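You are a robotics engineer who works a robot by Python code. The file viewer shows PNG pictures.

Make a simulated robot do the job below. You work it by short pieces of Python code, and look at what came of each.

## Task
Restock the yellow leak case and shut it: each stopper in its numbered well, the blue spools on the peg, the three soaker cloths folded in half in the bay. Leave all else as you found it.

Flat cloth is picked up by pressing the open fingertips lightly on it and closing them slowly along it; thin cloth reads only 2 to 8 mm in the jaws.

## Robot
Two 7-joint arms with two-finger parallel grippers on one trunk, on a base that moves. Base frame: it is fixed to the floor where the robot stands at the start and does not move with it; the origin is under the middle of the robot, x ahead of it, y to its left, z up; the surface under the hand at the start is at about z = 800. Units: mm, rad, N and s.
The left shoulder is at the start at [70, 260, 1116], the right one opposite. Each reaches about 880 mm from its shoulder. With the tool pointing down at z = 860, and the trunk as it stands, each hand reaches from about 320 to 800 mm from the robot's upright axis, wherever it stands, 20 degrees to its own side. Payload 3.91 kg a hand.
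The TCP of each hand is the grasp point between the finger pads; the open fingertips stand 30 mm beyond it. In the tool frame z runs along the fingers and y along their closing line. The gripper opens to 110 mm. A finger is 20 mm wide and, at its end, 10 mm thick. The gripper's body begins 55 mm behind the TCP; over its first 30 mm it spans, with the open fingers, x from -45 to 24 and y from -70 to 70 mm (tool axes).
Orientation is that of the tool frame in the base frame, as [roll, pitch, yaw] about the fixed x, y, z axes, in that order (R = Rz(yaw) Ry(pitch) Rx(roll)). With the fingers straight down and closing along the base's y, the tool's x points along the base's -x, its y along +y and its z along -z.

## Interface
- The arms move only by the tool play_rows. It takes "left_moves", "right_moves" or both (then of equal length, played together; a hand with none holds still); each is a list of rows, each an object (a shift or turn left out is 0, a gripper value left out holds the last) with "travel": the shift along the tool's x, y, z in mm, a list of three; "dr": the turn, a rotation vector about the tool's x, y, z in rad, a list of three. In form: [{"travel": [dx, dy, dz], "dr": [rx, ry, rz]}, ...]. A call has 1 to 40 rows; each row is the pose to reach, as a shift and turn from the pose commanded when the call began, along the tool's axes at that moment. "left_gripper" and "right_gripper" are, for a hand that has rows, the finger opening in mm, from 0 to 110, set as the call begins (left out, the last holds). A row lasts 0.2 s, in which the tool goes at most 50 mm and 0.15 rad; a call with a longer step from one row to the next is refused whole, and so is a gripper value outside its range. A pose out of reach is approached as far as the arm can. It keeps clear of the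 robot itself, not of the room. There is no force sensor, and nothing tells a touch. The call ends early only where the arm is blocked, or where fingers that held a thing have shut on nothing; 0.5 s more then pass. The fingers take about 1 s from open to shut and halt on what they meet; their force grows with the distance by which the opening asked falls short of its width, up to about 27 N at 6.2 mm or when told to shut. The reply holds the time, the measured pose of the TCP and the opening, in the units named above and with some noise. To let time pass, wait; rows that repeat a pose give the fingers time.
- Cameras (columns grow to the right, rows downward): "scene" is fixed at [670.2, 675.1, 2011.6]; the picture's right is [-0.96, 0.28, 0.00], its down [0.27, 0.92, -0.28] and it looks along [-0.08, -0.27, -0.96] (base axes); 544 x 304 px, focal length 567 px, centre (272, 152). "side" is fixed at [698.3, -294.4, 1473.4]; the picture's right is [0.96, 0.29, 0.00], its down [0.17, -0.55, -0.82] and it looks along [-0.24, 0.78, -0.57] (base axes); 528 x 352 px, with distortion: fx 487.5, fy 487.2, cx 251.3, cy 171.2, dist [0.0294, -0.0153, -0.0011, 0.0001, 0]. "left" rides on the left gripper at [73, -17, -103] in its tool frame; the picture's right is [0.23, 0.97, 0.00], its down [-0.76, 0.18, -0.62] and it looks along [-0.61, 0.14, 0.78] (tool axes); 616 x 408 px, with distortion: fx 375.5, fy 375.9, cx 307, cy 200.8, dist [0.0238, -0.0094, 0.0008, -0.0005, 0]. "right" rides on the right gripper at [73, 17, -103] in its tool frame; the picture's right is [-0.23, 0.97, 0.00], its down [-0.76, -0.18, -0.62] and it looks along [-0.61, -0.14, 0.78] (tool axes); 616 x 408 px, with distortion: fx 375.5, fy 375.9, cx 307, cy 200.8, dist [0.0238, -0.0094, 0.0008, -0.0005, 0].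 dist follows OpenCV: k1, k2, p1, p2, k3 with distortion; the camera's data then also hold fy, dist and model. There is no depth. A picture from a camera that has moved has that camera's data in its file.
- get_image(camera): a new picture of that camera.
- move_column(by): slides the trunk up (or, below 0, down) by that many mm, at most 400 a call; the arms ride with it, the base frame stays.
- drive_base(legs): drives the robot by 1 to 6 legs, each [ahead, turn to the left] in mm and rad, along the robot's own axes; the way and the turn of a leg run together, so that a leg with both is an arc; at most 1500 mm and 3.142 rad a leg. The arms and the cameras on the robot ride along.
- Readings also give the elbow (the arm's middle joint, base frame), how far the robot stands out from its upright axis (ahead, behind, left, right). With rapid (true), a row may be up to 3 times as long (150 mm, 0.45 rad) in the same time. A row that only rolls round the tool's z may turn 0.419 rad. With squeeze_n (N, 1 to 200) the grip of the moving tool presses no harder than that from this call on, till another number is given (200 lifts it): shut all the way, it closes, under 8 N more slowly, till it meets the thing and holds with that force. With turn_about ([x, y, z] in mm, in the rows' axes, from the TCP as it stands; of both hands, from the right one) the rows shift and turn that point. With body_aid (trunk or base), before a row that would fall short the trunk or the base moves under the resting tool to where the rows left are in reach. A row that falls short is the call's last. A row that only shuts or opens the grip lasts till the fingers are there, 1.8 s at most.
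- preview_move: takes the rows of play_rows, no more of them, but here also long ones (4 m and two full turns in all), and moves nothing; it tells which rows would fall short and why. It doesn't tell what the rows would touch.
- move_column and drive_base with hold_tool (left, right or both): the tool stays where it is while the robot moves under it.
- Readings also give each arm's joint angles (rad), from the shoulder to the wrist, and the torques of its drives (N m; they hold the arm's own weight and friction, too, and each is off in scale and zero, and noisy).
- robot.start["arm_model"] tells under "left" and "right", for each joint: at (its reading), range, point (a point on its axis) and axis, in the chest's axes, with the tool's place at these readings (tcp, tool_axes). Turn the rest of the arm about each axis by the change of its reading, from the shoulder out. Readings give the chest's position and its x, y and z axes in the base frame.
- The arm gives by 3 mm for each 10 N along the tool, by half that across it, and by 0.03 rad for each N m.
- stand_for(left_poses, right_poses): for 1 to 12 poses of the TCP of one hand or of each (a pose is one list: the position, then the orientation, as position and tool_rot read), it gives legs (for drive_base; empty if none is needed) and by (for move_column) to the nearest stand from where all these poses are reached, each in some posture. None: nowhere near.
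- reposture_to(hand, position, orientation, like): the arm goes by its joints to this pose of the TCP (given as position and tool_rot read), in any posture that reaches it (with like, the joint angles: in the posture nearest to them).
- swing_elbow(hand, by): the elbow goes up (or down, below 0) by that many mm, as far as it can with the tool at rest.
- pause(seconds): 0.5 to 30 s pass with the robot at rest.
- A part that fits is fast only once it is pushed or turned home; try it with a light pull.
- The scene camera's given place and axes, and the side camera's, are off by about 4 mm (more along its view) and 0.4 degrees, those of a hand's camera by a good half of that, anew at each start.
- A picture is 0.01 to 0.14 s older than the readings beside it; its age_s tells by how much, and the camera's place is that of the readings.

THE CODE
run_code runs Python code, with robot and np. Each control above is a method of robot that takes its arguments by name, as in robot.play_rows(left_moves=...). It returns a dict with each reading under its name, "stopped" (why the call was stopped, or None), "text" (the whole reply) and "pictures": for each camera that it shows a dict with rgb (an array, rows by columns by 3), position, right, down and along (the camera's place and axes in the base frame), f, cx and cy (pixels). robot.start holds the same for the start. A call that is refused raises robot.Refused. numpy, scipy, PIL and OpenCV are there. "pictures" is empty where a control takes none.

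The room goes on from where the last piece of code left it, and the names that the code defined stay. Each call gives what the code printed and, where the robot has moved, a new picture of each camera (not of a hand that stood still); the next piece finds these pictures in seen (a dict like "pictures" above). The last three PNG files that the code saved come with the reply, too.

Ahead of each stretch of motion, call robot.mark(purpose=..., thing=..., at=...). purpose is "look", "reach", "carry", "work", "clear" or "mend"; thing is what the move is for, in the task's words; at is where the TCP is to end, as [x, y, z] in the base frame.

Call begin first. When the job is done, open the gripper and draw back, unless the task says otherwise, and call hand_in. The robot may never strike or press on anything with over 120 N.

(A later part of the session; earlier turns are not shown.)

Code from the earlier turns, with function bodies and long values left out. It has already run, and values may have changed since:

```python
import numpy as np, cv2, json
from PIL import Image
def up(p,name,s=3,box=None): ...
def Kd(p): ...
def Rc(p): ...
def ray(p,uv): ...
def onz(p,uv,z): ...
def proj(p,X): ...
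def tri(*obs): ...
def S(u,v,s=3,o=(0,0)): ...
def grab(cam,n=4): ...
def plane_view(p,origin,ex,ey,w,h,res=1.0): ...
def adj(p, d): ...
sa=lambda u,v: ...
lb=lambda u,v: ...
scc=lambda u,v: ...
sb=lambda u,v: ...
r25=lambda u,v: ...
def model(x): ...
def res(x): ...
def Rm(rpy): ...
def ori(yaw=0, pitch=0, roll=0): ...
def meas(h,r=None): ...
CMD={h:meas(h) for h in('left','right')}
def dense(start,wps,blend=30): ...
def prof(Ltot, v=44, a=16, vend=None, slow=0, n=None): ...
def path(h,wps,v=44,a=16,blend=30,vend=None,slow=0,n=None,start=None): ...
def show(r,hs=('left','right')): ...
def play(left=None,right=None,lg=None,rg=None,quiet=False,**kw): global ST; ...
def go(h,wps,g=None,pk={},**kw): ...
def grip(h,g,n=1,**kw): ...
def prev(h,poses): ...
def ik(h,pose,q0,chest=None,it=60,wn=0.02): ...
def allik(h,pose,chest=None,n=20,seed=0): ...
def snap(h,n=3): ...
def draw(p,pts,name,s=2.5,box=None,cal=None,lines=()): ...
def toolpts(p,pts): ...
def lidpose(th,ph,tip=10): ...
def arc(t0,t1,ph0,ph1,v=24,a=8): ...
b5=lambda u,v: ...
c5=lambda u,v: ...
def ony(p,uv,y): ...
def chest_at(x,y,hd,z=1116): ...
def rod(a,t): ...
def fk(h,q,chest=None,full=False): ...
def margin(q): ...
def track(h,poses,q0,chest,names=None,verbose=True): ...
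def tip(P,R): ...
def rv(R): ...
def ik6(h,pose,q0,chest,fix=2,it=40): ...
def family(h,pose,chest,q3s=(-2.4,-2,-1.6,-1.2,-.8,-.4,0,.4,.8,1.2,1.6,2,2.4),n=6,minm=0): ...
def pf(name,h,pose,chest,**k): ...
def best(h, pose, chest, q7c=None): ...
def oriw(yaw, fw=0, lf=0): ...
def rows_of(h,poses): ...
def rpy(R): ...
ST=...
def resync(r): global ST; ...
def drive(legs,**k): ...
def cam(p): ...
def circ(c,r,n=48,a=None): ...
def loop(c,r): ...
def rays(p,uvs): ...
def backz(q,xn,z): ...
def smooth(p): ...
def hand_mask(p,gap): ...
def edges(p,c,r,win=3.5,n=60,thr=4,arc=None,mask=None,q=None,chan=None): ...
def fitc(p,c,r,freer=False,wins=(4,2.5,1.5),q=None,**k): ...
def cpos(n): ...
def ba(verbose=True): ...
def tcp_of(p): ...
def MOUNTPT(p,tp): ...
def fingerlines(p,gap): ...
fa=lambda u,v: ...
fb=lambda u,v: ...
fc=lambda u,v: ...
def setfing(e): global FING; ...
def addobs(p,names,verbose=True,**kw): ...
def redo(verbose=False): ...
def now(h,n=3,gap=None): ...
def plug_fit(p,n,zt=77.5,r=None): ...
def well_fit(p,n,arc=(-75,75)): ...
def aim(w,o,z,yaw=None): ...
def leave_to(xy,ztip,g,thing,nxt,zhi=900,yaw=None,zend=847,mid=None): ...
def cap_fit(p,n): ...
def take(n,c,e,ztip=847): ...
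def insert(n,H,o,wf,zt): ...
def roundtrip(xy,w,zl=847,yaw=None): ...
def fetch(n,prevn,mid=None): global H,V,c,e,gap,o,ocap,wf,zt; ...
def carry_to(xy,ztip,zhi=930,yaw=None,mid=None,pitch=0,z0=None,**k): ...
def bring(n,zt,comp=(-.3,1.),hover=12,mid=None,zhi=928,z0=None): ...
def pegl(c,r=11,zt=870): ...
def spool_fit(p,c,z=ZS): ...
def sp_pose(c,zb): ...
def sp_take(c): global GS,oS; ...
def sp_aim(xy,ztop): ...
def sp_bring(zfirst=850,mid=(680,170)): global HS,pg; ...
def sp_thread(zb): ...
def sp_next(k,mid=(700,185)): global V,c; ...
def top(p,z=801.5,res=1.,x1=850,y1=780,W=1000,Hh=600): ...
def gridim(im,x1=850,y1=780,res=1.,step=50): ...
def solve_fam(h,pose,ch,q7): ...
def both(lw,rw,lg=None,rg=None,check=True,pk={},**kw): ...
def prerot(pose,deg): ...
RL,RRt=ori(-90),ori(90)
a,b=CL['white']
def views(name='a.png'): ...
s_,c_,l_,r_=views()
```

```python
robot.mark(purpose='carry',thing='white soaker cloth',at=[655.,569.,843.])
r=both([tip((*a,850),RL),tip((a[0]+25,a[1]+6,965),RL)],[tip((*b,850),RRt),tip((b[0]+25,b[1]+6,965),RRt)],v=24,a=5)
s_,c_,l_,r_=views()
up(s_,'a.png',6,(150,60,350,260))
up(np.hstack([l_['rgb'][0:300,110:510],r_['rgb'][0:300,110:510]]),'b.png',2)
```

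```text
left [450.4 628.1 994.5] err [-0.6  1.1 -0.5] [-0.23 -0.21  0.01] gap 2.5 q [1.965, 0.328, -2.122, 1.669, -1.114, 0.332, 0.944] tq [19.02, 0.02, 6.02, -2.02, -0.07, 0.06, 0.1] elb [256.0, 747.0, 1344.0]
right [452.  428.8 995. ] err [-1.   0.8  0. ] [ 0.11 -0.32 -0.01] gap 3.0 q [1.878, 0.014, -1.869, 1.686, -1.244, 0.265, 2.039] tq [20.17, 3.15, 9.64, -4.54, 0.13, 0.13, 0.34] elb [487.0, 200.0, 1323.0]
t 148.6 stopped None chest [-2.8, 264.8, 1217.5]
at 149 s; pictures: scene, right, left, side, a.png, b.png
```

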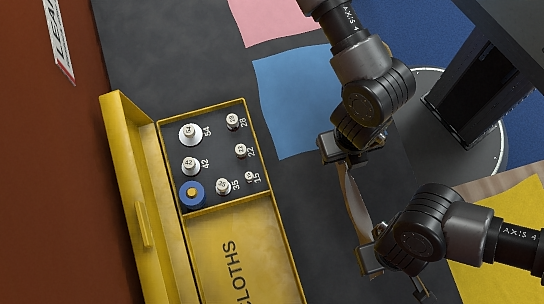

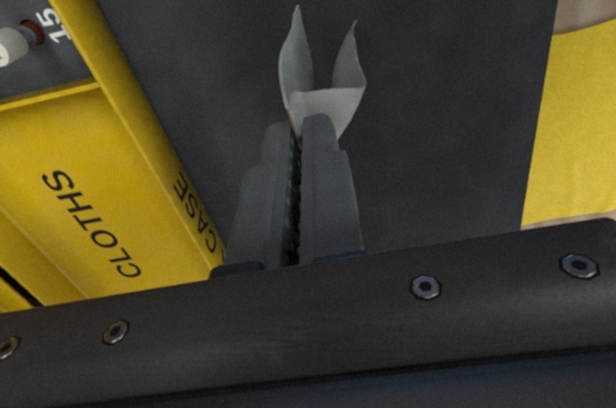

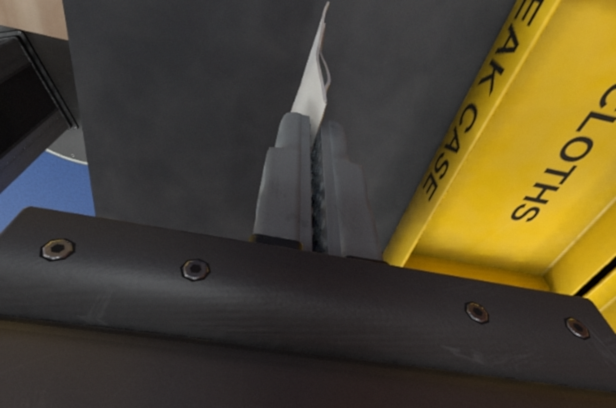

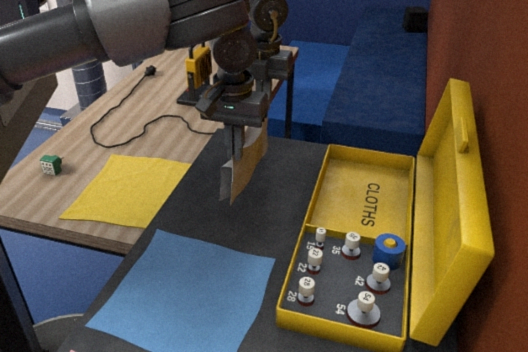

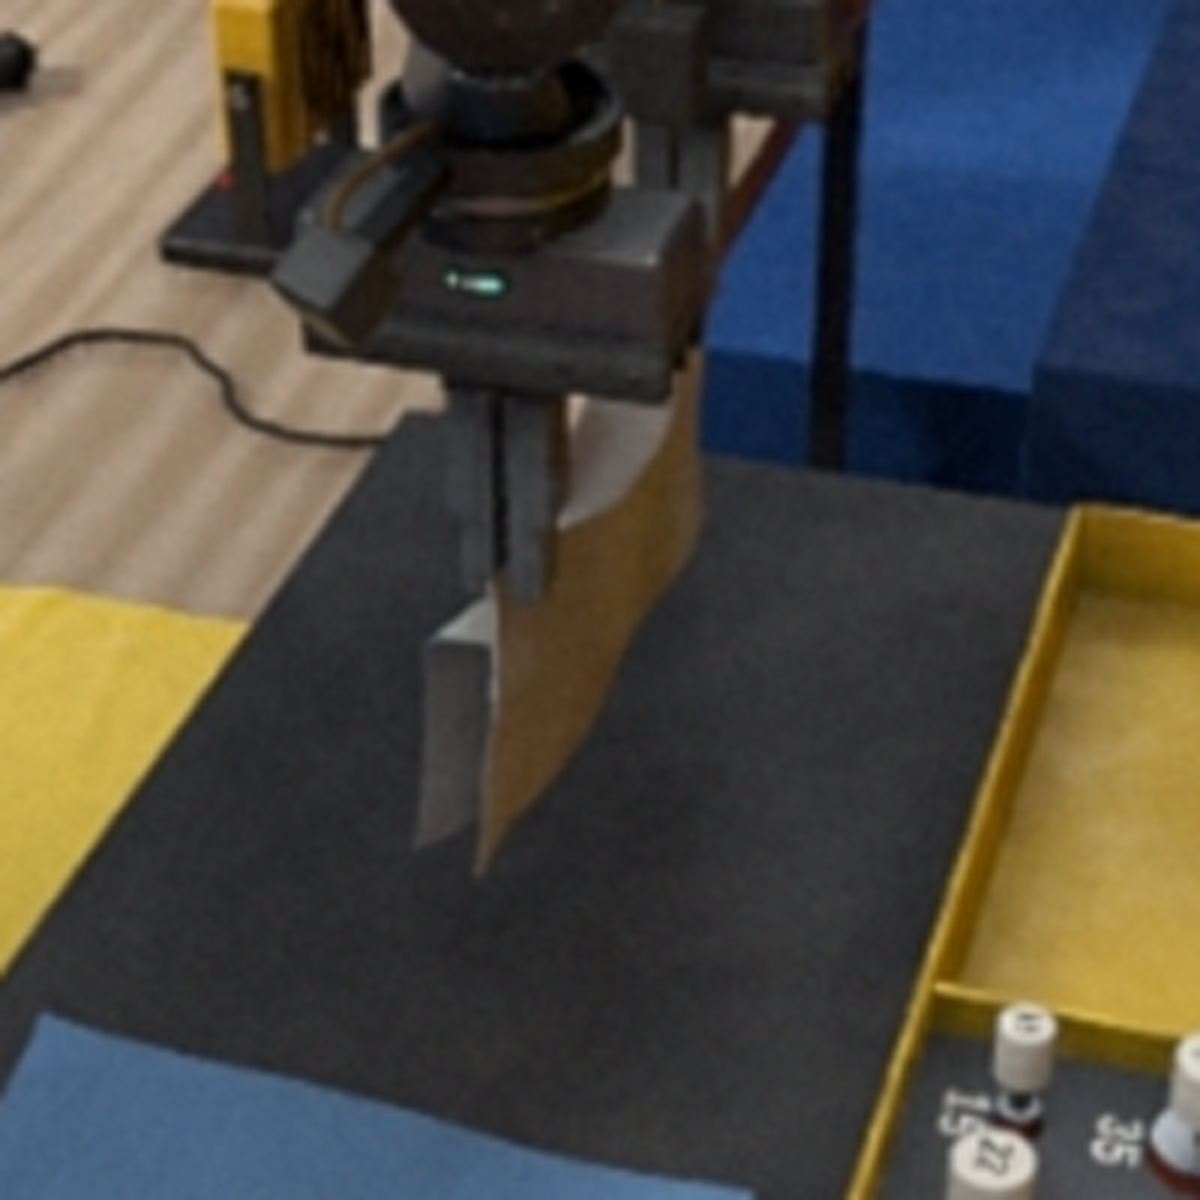

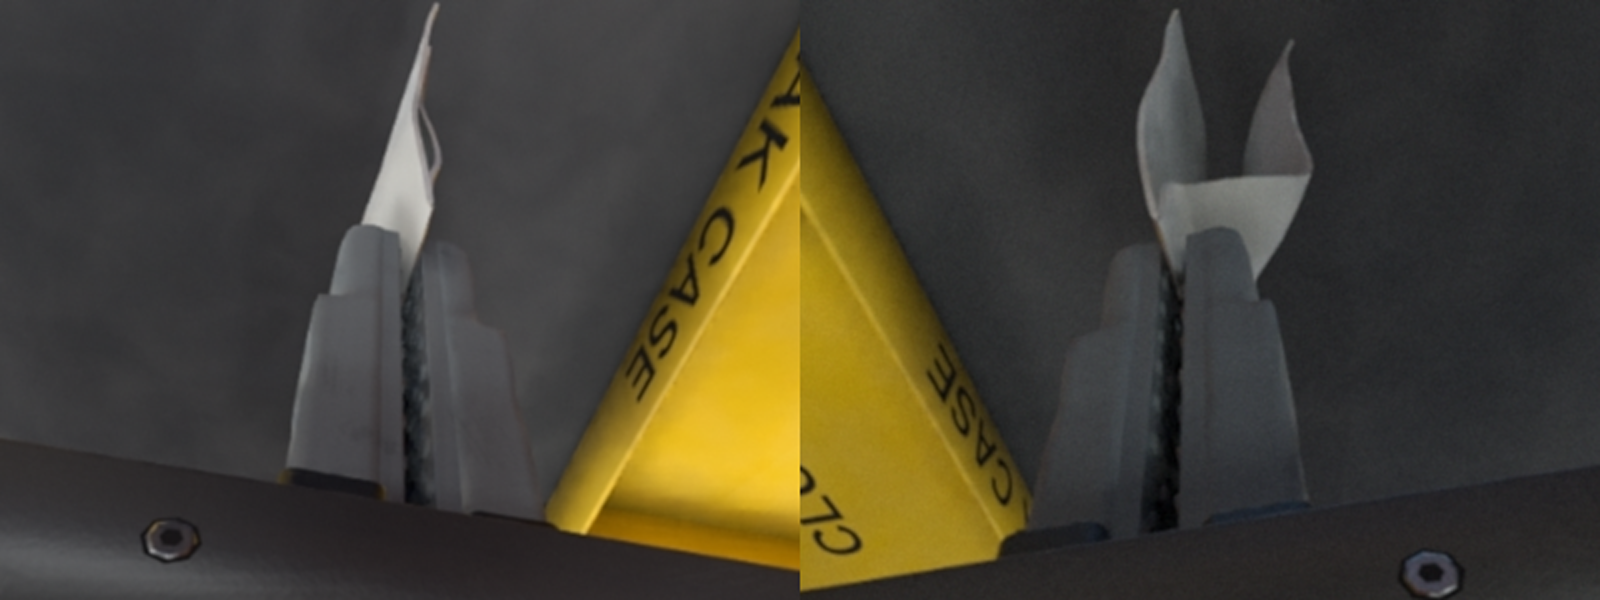

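```python
r_['hand']='right';l_['hand']='left';s_['name']='side';c_['name']='scene'
s6=lambda u,v:S(u,v,6,(150,60))
print('far corner R',tri((cam(r_),S(1176-800,9,2,(110,0))),(cam(s_),s6(481,880))))
print('near corner R',tri((cam(r_),S(1291-800,40,2,(110,0))),(cam(s_),s6(415,850))))
print('kink',tri((cam(r_),S(1311-800,175,2,(110,0))),(cam(s_),s6(425,645))))
print('corner L',tri((cam(l_),S(437,4,2,(110,0))),(cam(s_),s6(702,535))))
up(c_,'a.png',8,(300,130,420,290))
```

```text
far corner R (array([449.79, 399.34, 867.93]), array([0.33, 0.33]))
near corner R (array([420.52, 415.95, 860.91]), array([0.65, 0.65]))
kink (array([424.58, 423.21, 939.76]), array([0.41, 0.41]))
corner L (array([456.65, 655.93, 845.49]), array([1.18, 1.18]))
at 149 s; pictures: a.png
```

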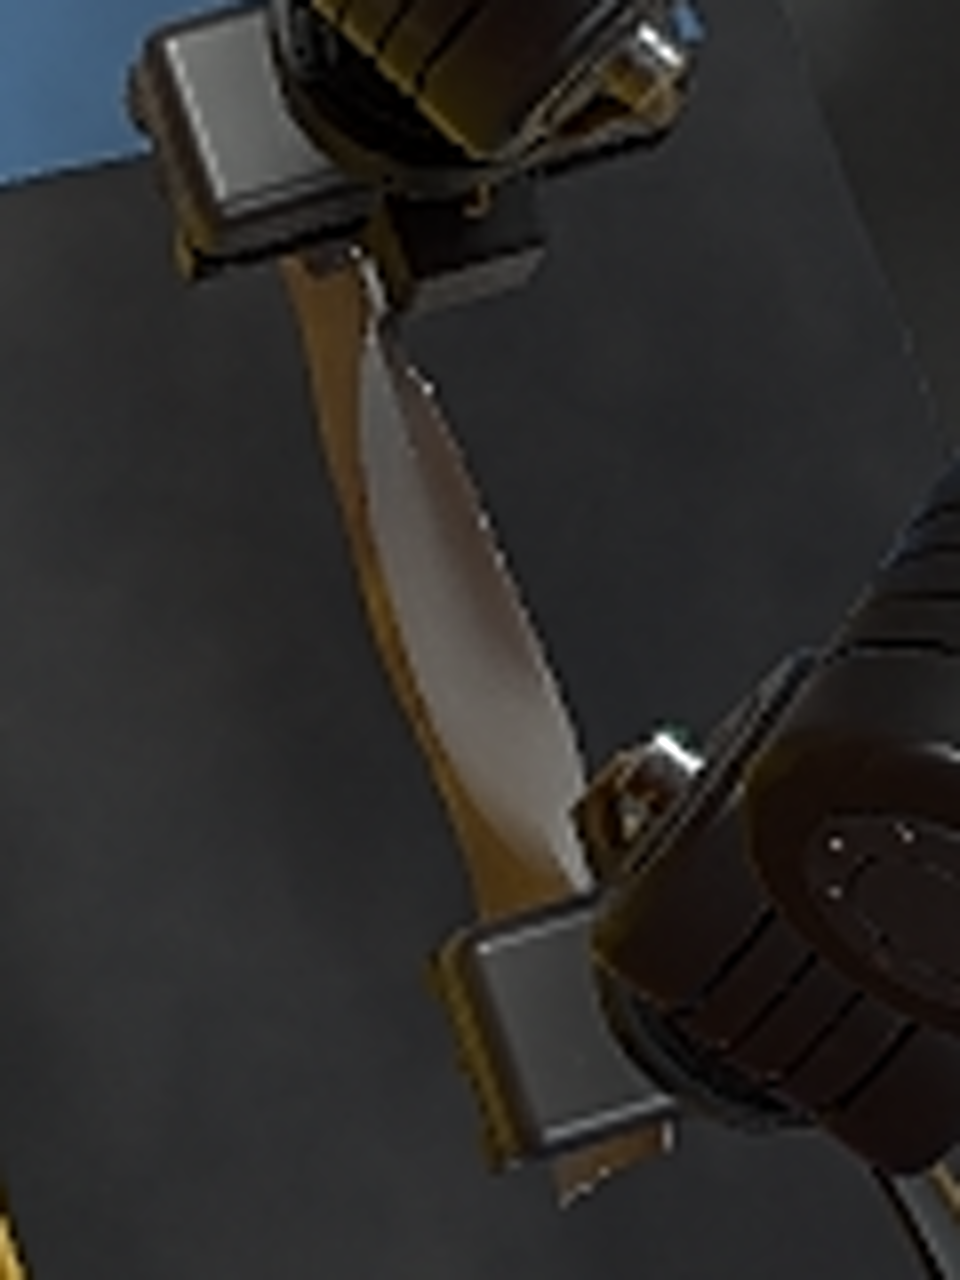

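```python
def cw(X,Z,fw,yc=568.5,sep=199.):
    return tip((X,yc+sep/2,Z),oriw(-90,fw)),tip((X,yc-sep/2,Z),oriw(90,fw))
def cws(lst,**k):
    L=[cw(*v,**k) for v in lst];return [l[0] for l in L],[l[1] for l in L]
lw,rw=cws([(560,988,14),(720,985,38),(754,940,42),(742,898,40),(700,850,30),(643,814,19),(630,870,17)])
t=robot.preview_move(left_moves=rows_of('left',lw),right_moves=rows_of('right',rw));print(t['text'])
if 'every row' in t['text']:
    r=both(lw[:3],rw[:3],v=30,a=6,blend=35)
    s_,c_,l_,r_=views()
    up(s_,'a.png',6,(280,80,460,280))
```

```text
every row is in reach
left [733.4 668.9 962.7] err [-0.53  0.9   0.41] [ 0.11 -0.09 -0.1 ] gap 2.5 q [1.618, 0.065, -2.168, 0.689, -0.508, 0.148, 0.557] tq [24.58, 0.88, 4.03, -3.33, 1.0, -0.34, 0.11] elb [324.0, 668.0, 1217.0]
right [733.6 470.2 963. ] err [-0.33  1.2   0.71] [ 0.11  0.03 -0.07] gap 2.9 q [1.656, -0.176, -2.121, 0.77, -1.08, -0.264, 1.389] tq [26.15, 2.05, 6.54, -6.03, 0.42, -0.53, 0.33] elb [466.0, 265.0, 1232.0]
t 152.7 stopped None chest [-2.7, 264.8, 1216.1]
at 154 s; pictures: scene, right, left, side, a.png
```

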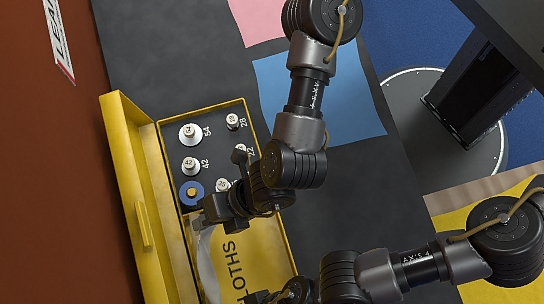

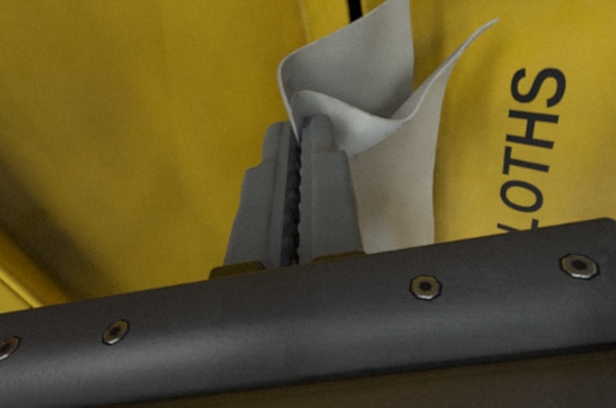

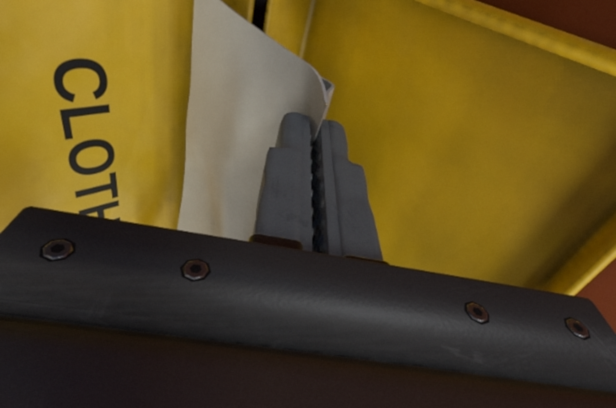

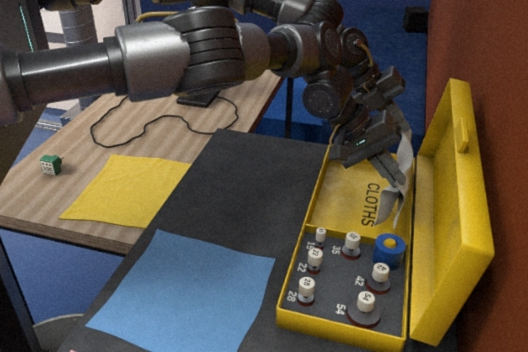

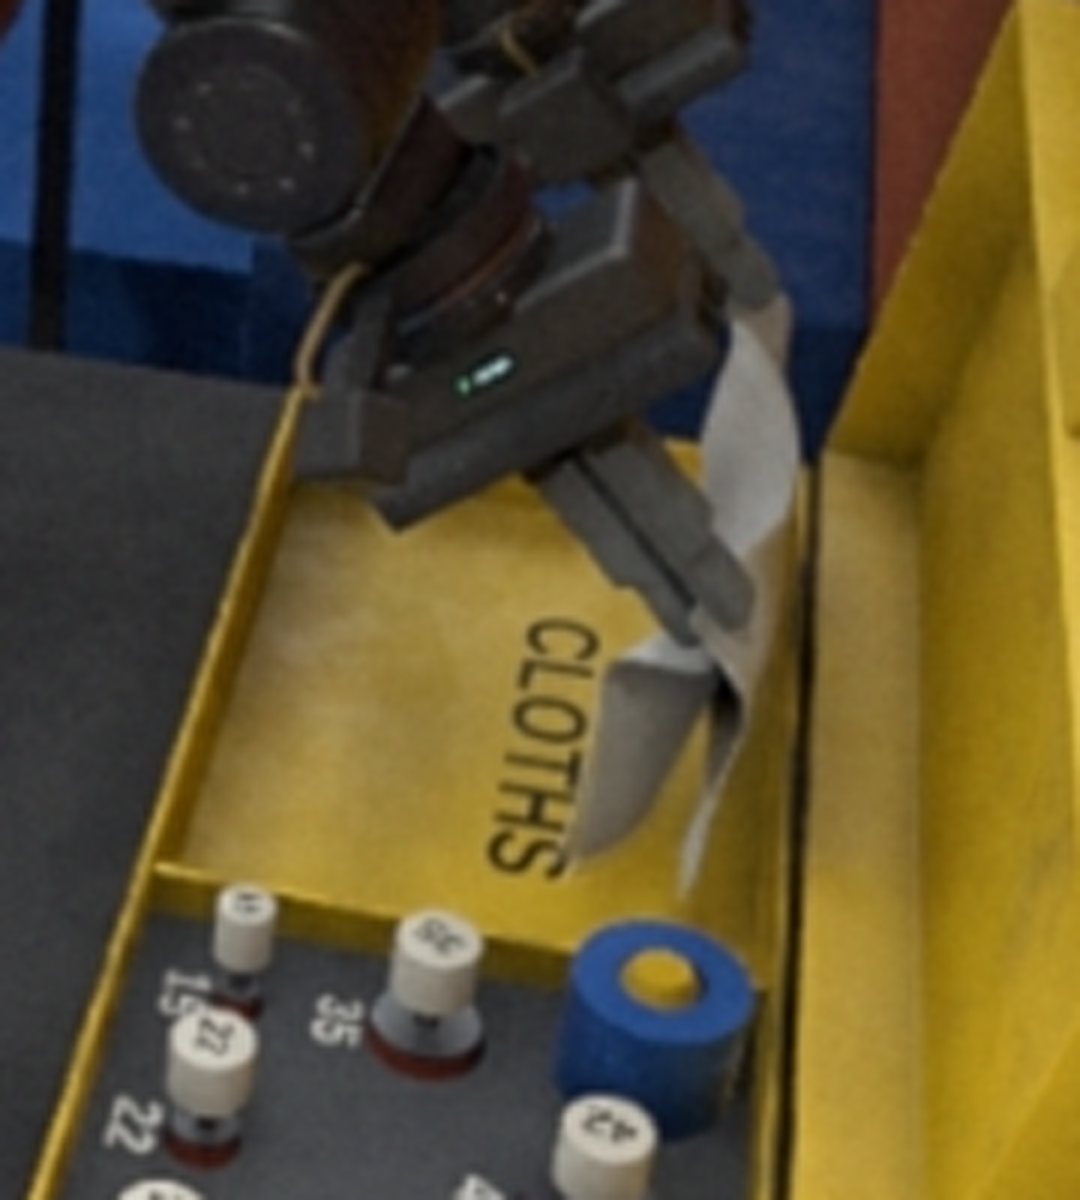

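```python
lw,rw=cws([(774,914,47),(772,892,46),(712,850,32)])
r=both(lw,rw,v=16,a=5,blend=14)
if r:
    s_,c_,l_,r_=views()
    up(s_,'a.png',6,(280,80,460,280))
```

```text
left [695.4 668.6 875.9] err [-0.7   0.6   0.46] [-0.11 -0.18 -0.1 ] gap 2.5 q [1.503, 0.033, -2.189, 0.609, -0.585, 0.216, 0.517] tq [24.85, 0.31, 3.36, -3.98, 0.85, -0.07, 0.14] elb [325.0, 656.0, 1173.0]
right [695.7 470.3 876.2] err [-0.4   1.3   0.76] [-0.11  0.11 -0.01] gap 2.9 q [1.499, -0.188, -2.028, 0.67, -1.082, -0.241, 1.299] tq [25.76, 0.39, 6.22, -5.05, 0.4, -0.34, 0.21] elb [461.0, 270.0, 1177.0]
t 156.4 stopped None chest [-2.8, 264.8, 1216.2]
at 157 s; pictures: scene, right, left, side, a.png
```

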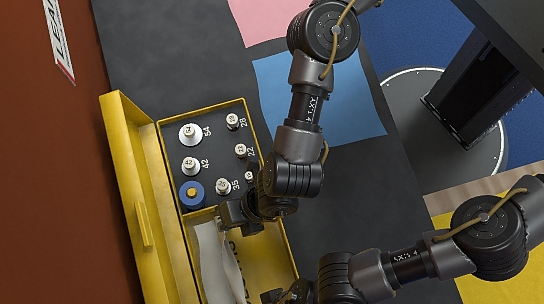

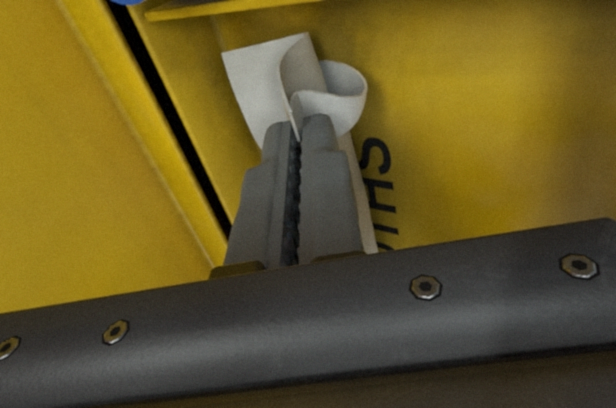

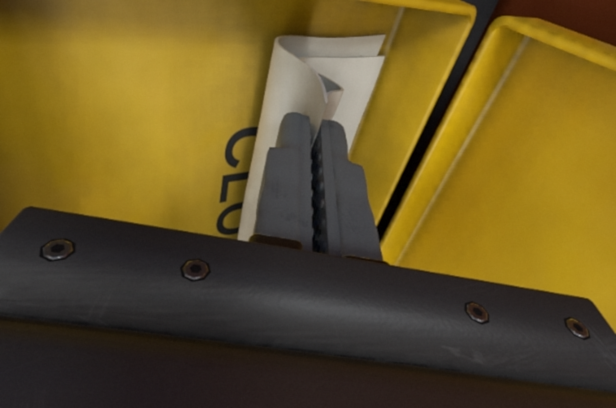

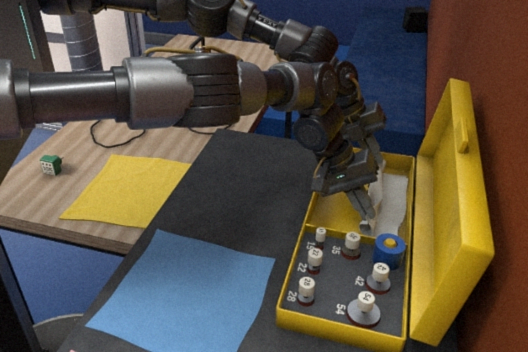

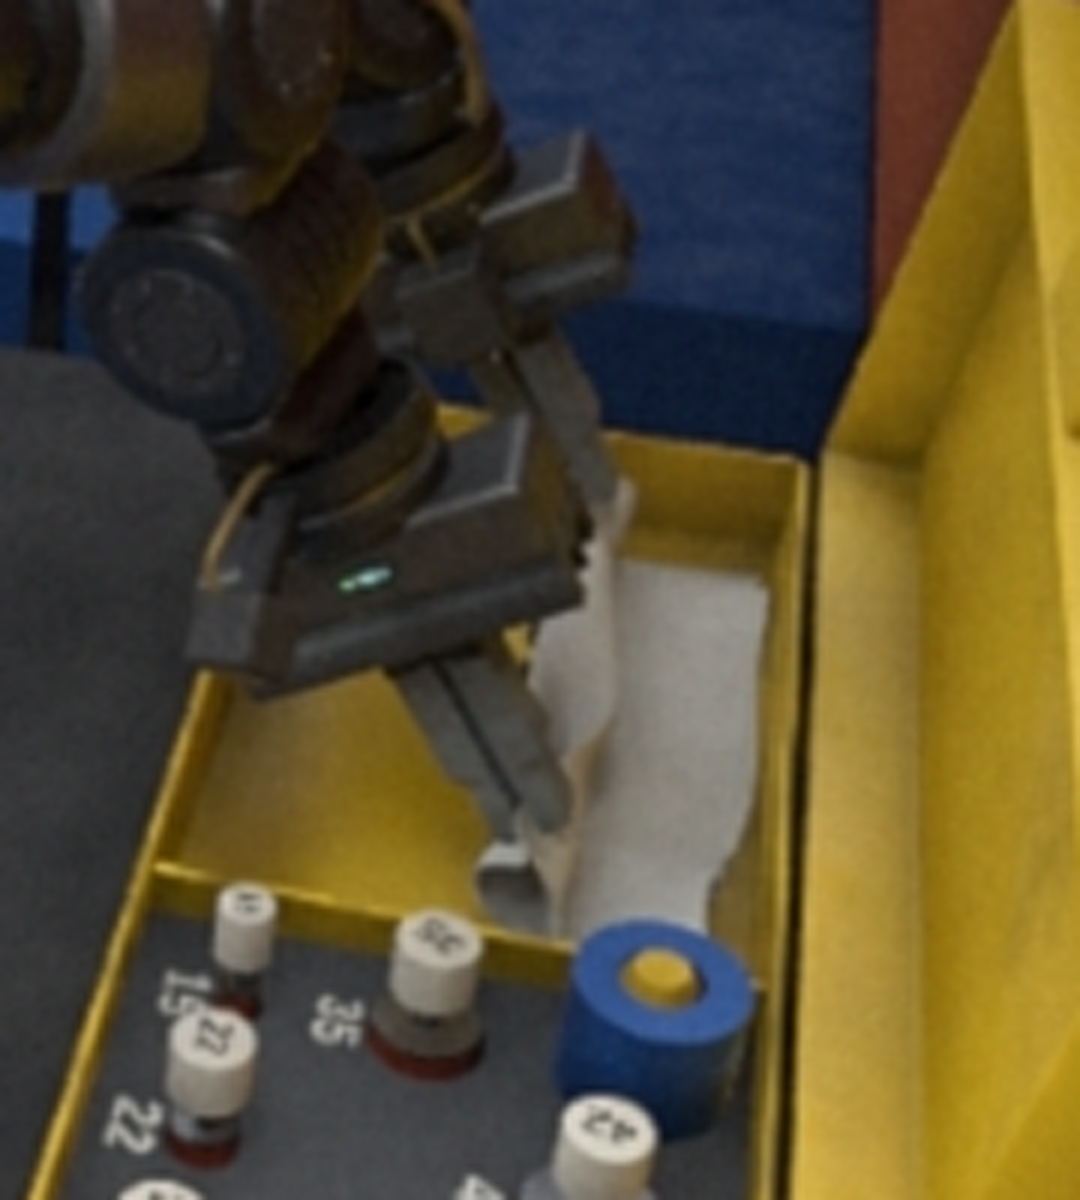

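```python
lw,rw=cws([(668,832,24),(637,816,17)])
r=both(lw,rw,v=16,a=5,blend=20)
if r:
    s_,c_,l_,r_=views()
    up(s_,'a.png',6,(280,80,460,280));up(np.hstack([l_['rgb'][0:300,110:510],r_['rgb'][0:300,110:510]]),'b.png',2)
```

```text
left [627.9 668.3 844.6] err [-0.33  0.3  -0.09] [ 0.    0.18 -0.1 ] gap 2.5 q [1.525, 0.056, -2.208, 0.719, -0.799, 0.298, 0.52] tq [24.11, 1.0, 3.39, -2.72, 0.33, -0.03, 0.11] elb [323.0, 665.0, 1180.0]
right [628.4 469.5 845.8] err [0.17 0.5  1.11] [ 0.11 -0.22 -0.13] gap 2.9 q [1.464, -0.161, -1.911, 0.757, -1.196, -0.134, 1.33] tq [22.08, -0.08, 7.27, -2.99, -0.03, 0.46, 0.27] elb [465.0, 262.0, 1167.0]
t 159.0 stopped None chest [-2.6, 264.5, 1216.2]
at 159 s; pictures: scene, right, left, side, a.png, b.png
```

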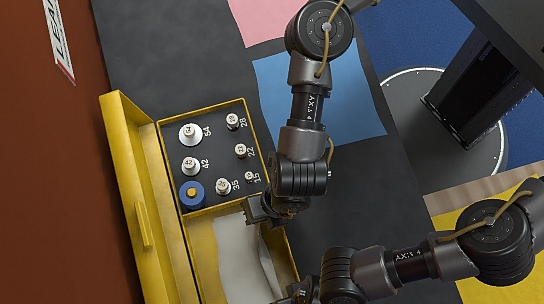

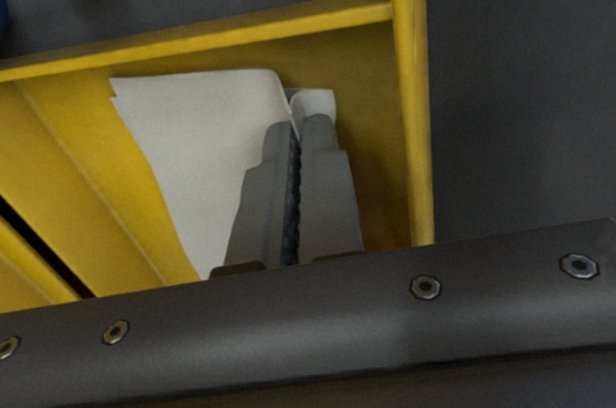

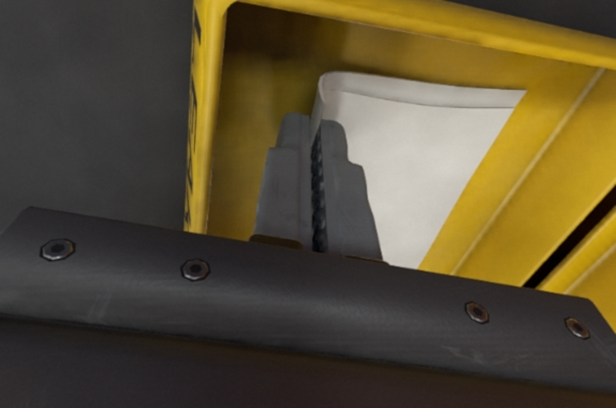

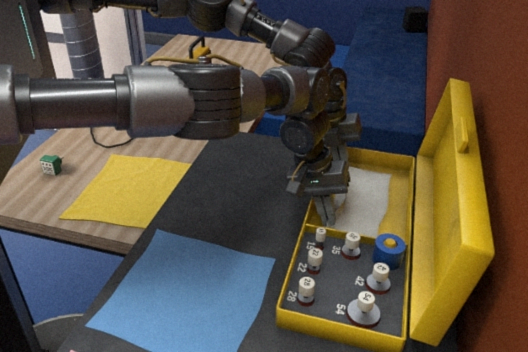

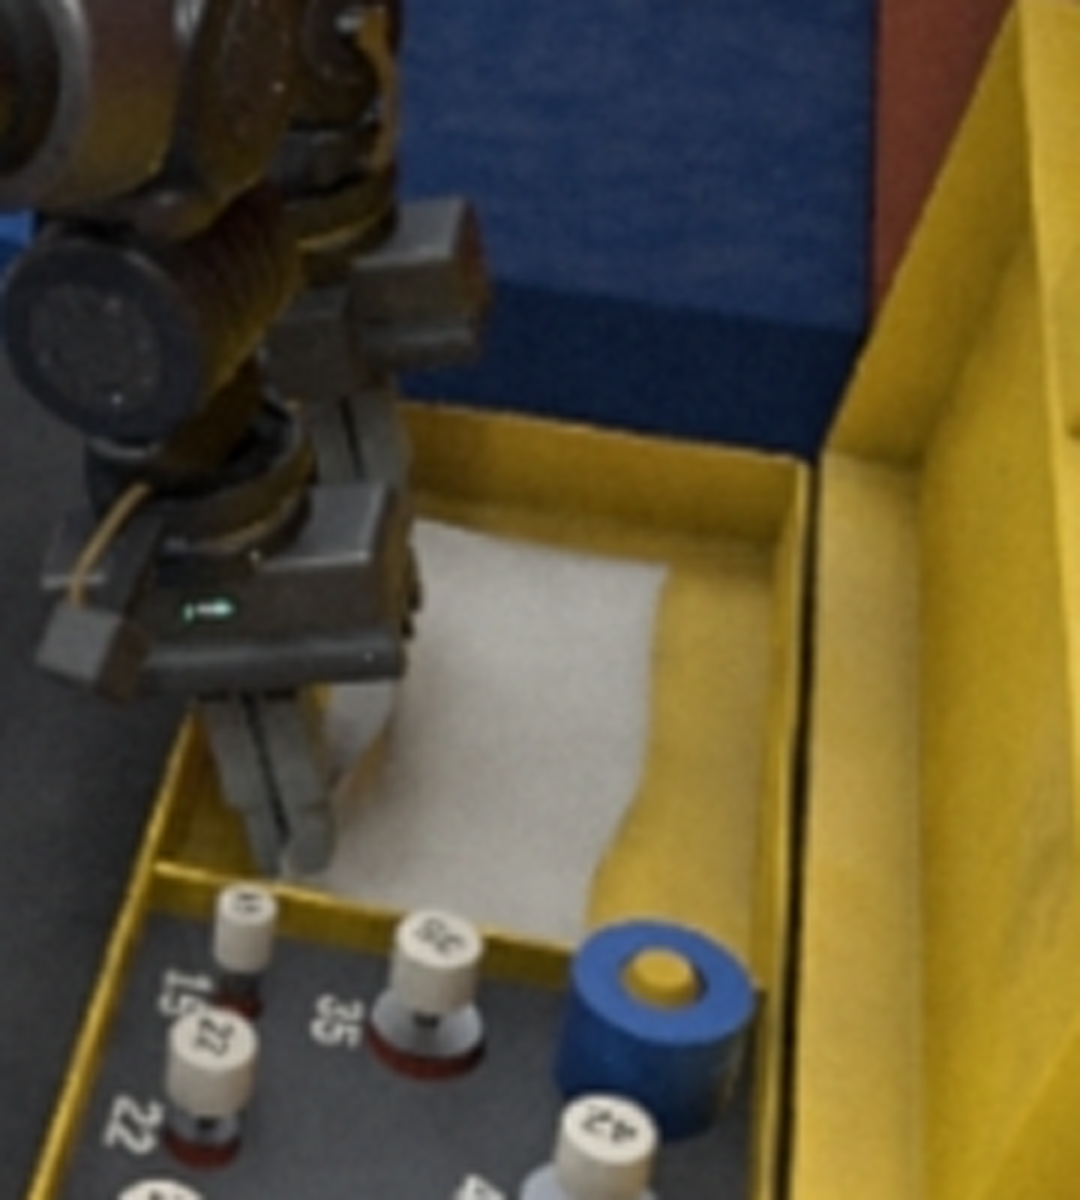

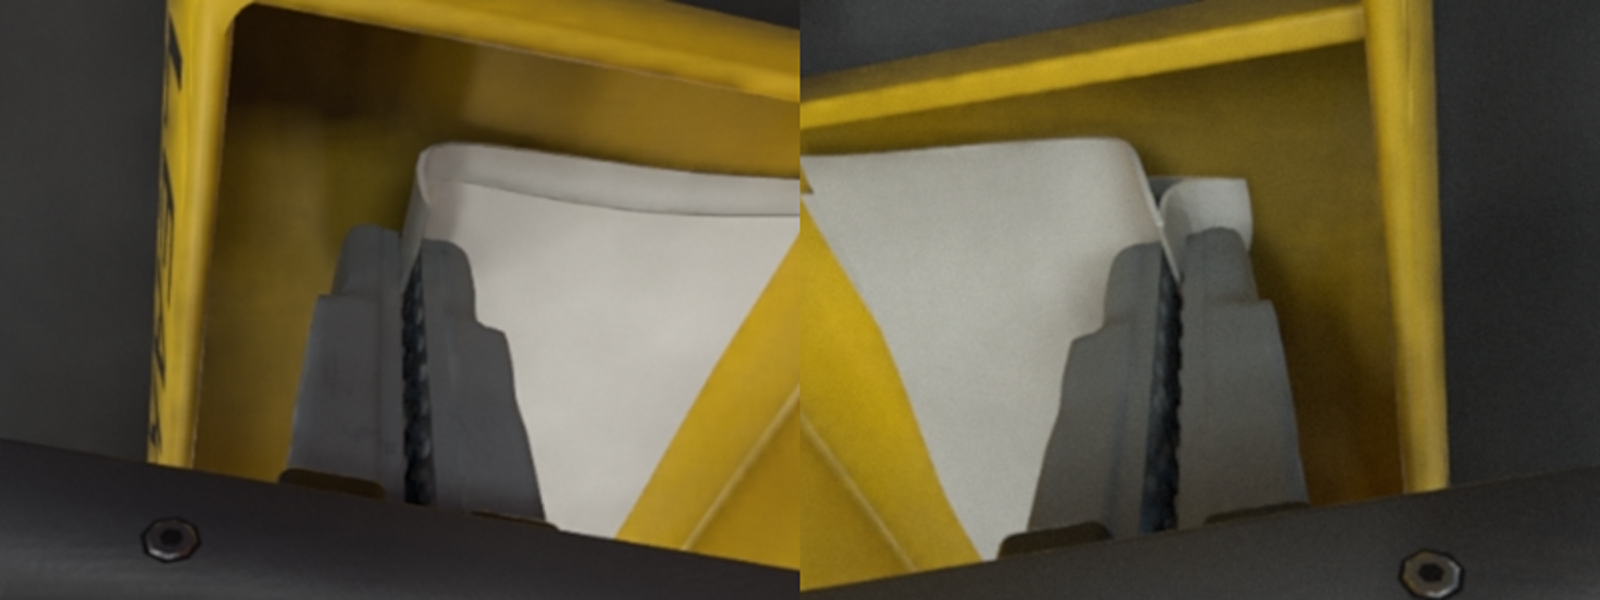

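```python
robot.mark(purpose='clear',thing='white soaker cloth',at=[600.,569.,930.])
r=play(left=[CMD['left']],right=[CMD['right']],lg=22,rg=22,quiet=True)
lw,rw=cws([(622,870,16),(596,900,12)])
r=both(lw,rw,v=26,a=7,blend=18)
s_,c_,l_,r_=views()
up(s_,'a.png',7,(290,130,440,260));up(c_,'b.png',7,(170,180,320,304))
```

```text
left [589.1 668.7 928.9] err [-0.66  0.7  -0.44] [ 0.   -0.12  0.01] gap 22.5 q [1.721, 0.175, -2.133, 1.035, -0.981, 0.283, 0.595] tq [23.5, 1.07, 4.88, -3.33, 0.16, 0.15, 0.13] elb [305.0, 705.0, 1257.0]
right [589.  470.5 929. ] err [-0.76  1.5  -0.34] [-0.17 -0.12  0.1 ] gap 21.9 q [1.656, -0.113, -1.897, 1.031, -1.316, 0.033, 1.529] tq [24.52, 1.08, 8.87, -4.35, 0.09, 0.05, 0.25] elb [477.0, 248.0, 1238.0]
t 161.7 stopped None chest [-2.6, 265.0, 1216.4]
at 162 s; pictures: scene, right, left, side, a.png, b.png
```

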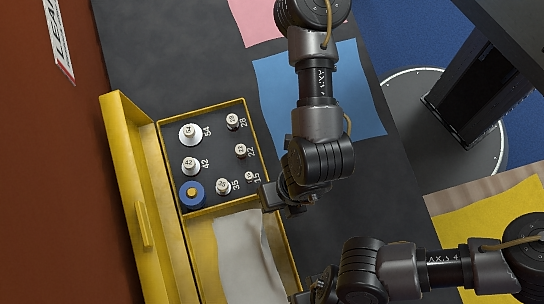

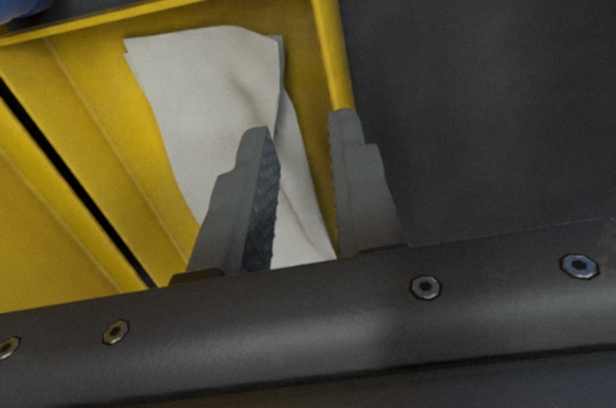

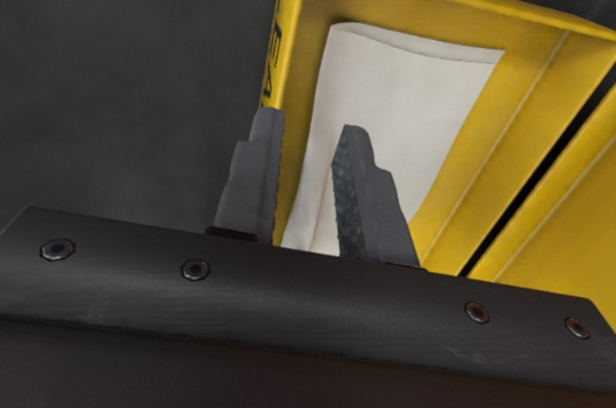

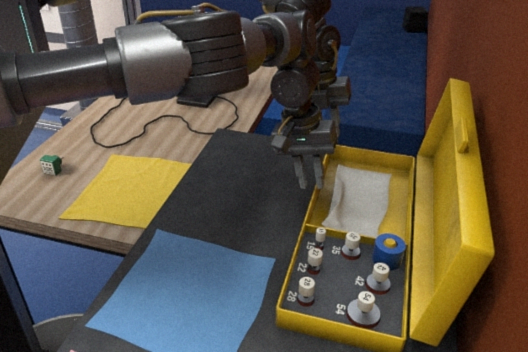

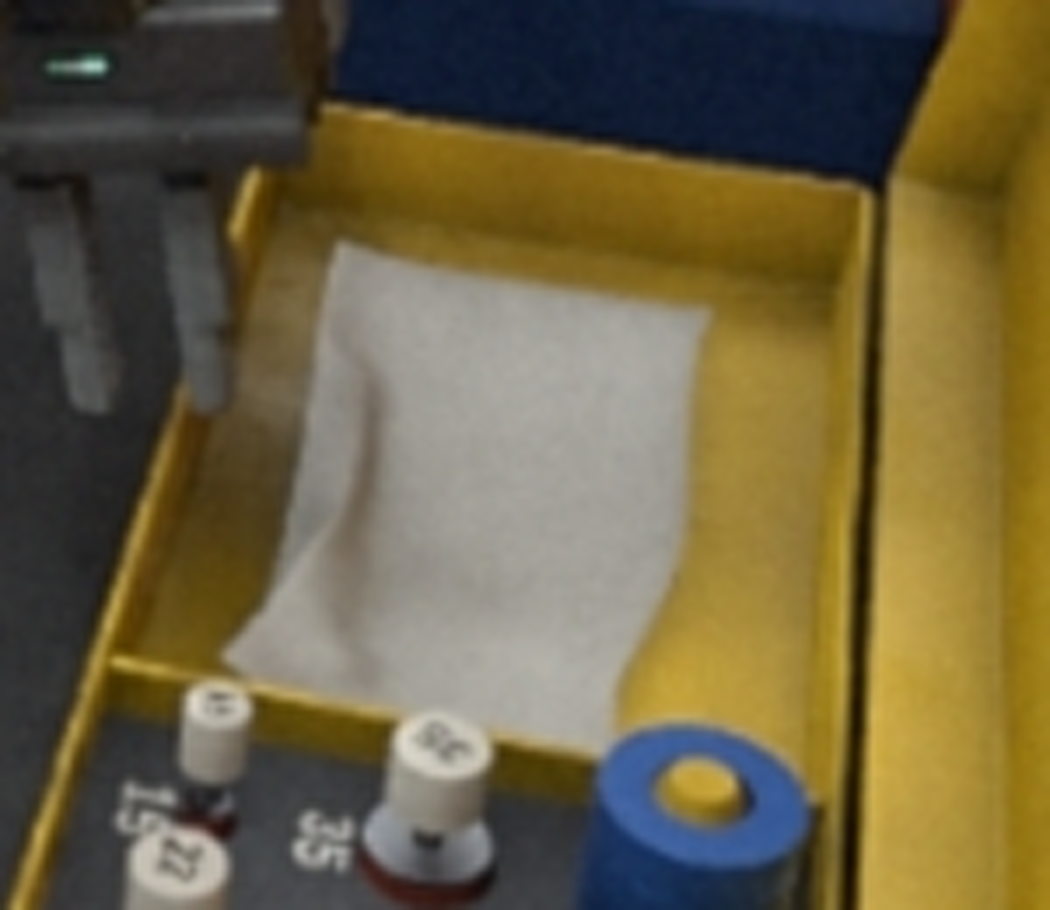

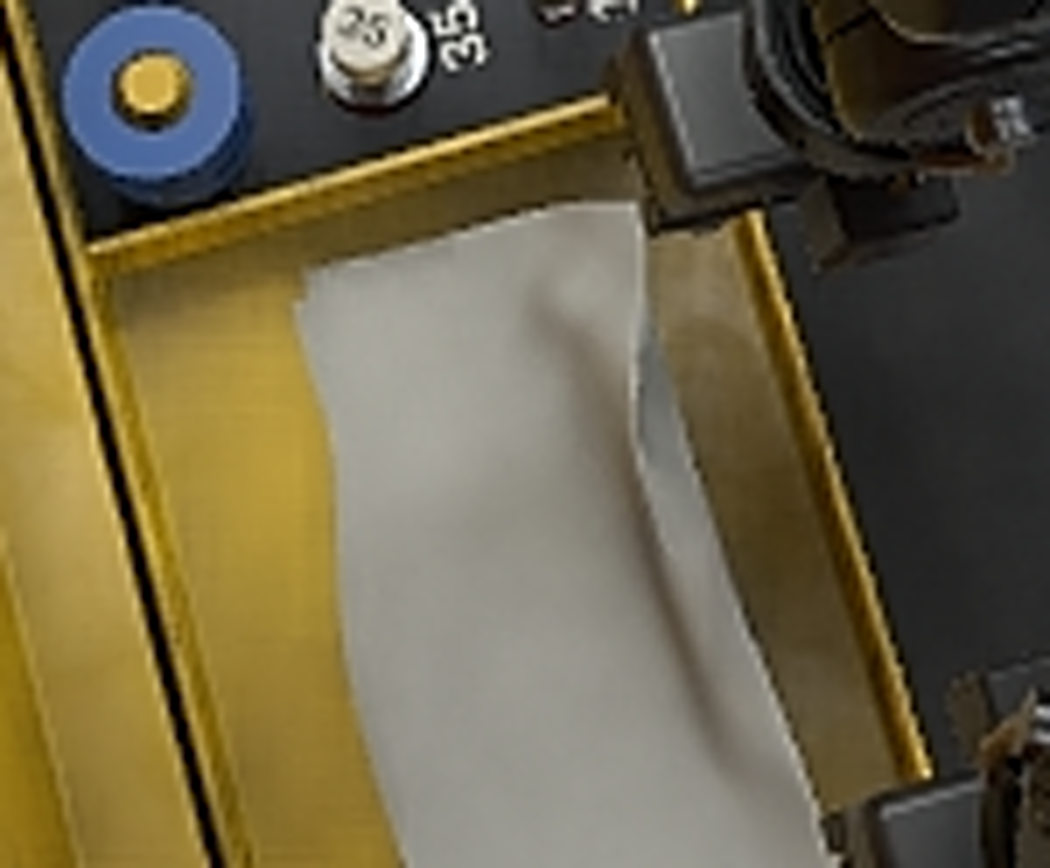

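```python
def name4(s_,c_,l_,r_): r_['hand']='right';l_['hand']='left';s_['name']='side';c_['name']='scene'
def bayview(name,z=809):
    name4(s_,c_,l_,r_)
    ims=[gridim(top(p,z,.5,810,740,340,240),810,740,.5,25) for p in(c_,s_,l_,r_)]
    Image.fromarray(np.vstack([np.hstack(ims[:2]),np.hstack(ims[2:])])).save(name)
bayview('a.png')
print(tri((cam(s_),S(222,657,7,(290,130))),(cam(c_),S(640,203,7,(170,180))),(cam(r_),(279,38))))
up(r_,'b.png',5,(100,0,380,270))
```

```text
(array([623.27, 451.94, 822.34]), array([1.36, 0.61, 1.82]))
at 162 s; pictures: a.png, b.png
```

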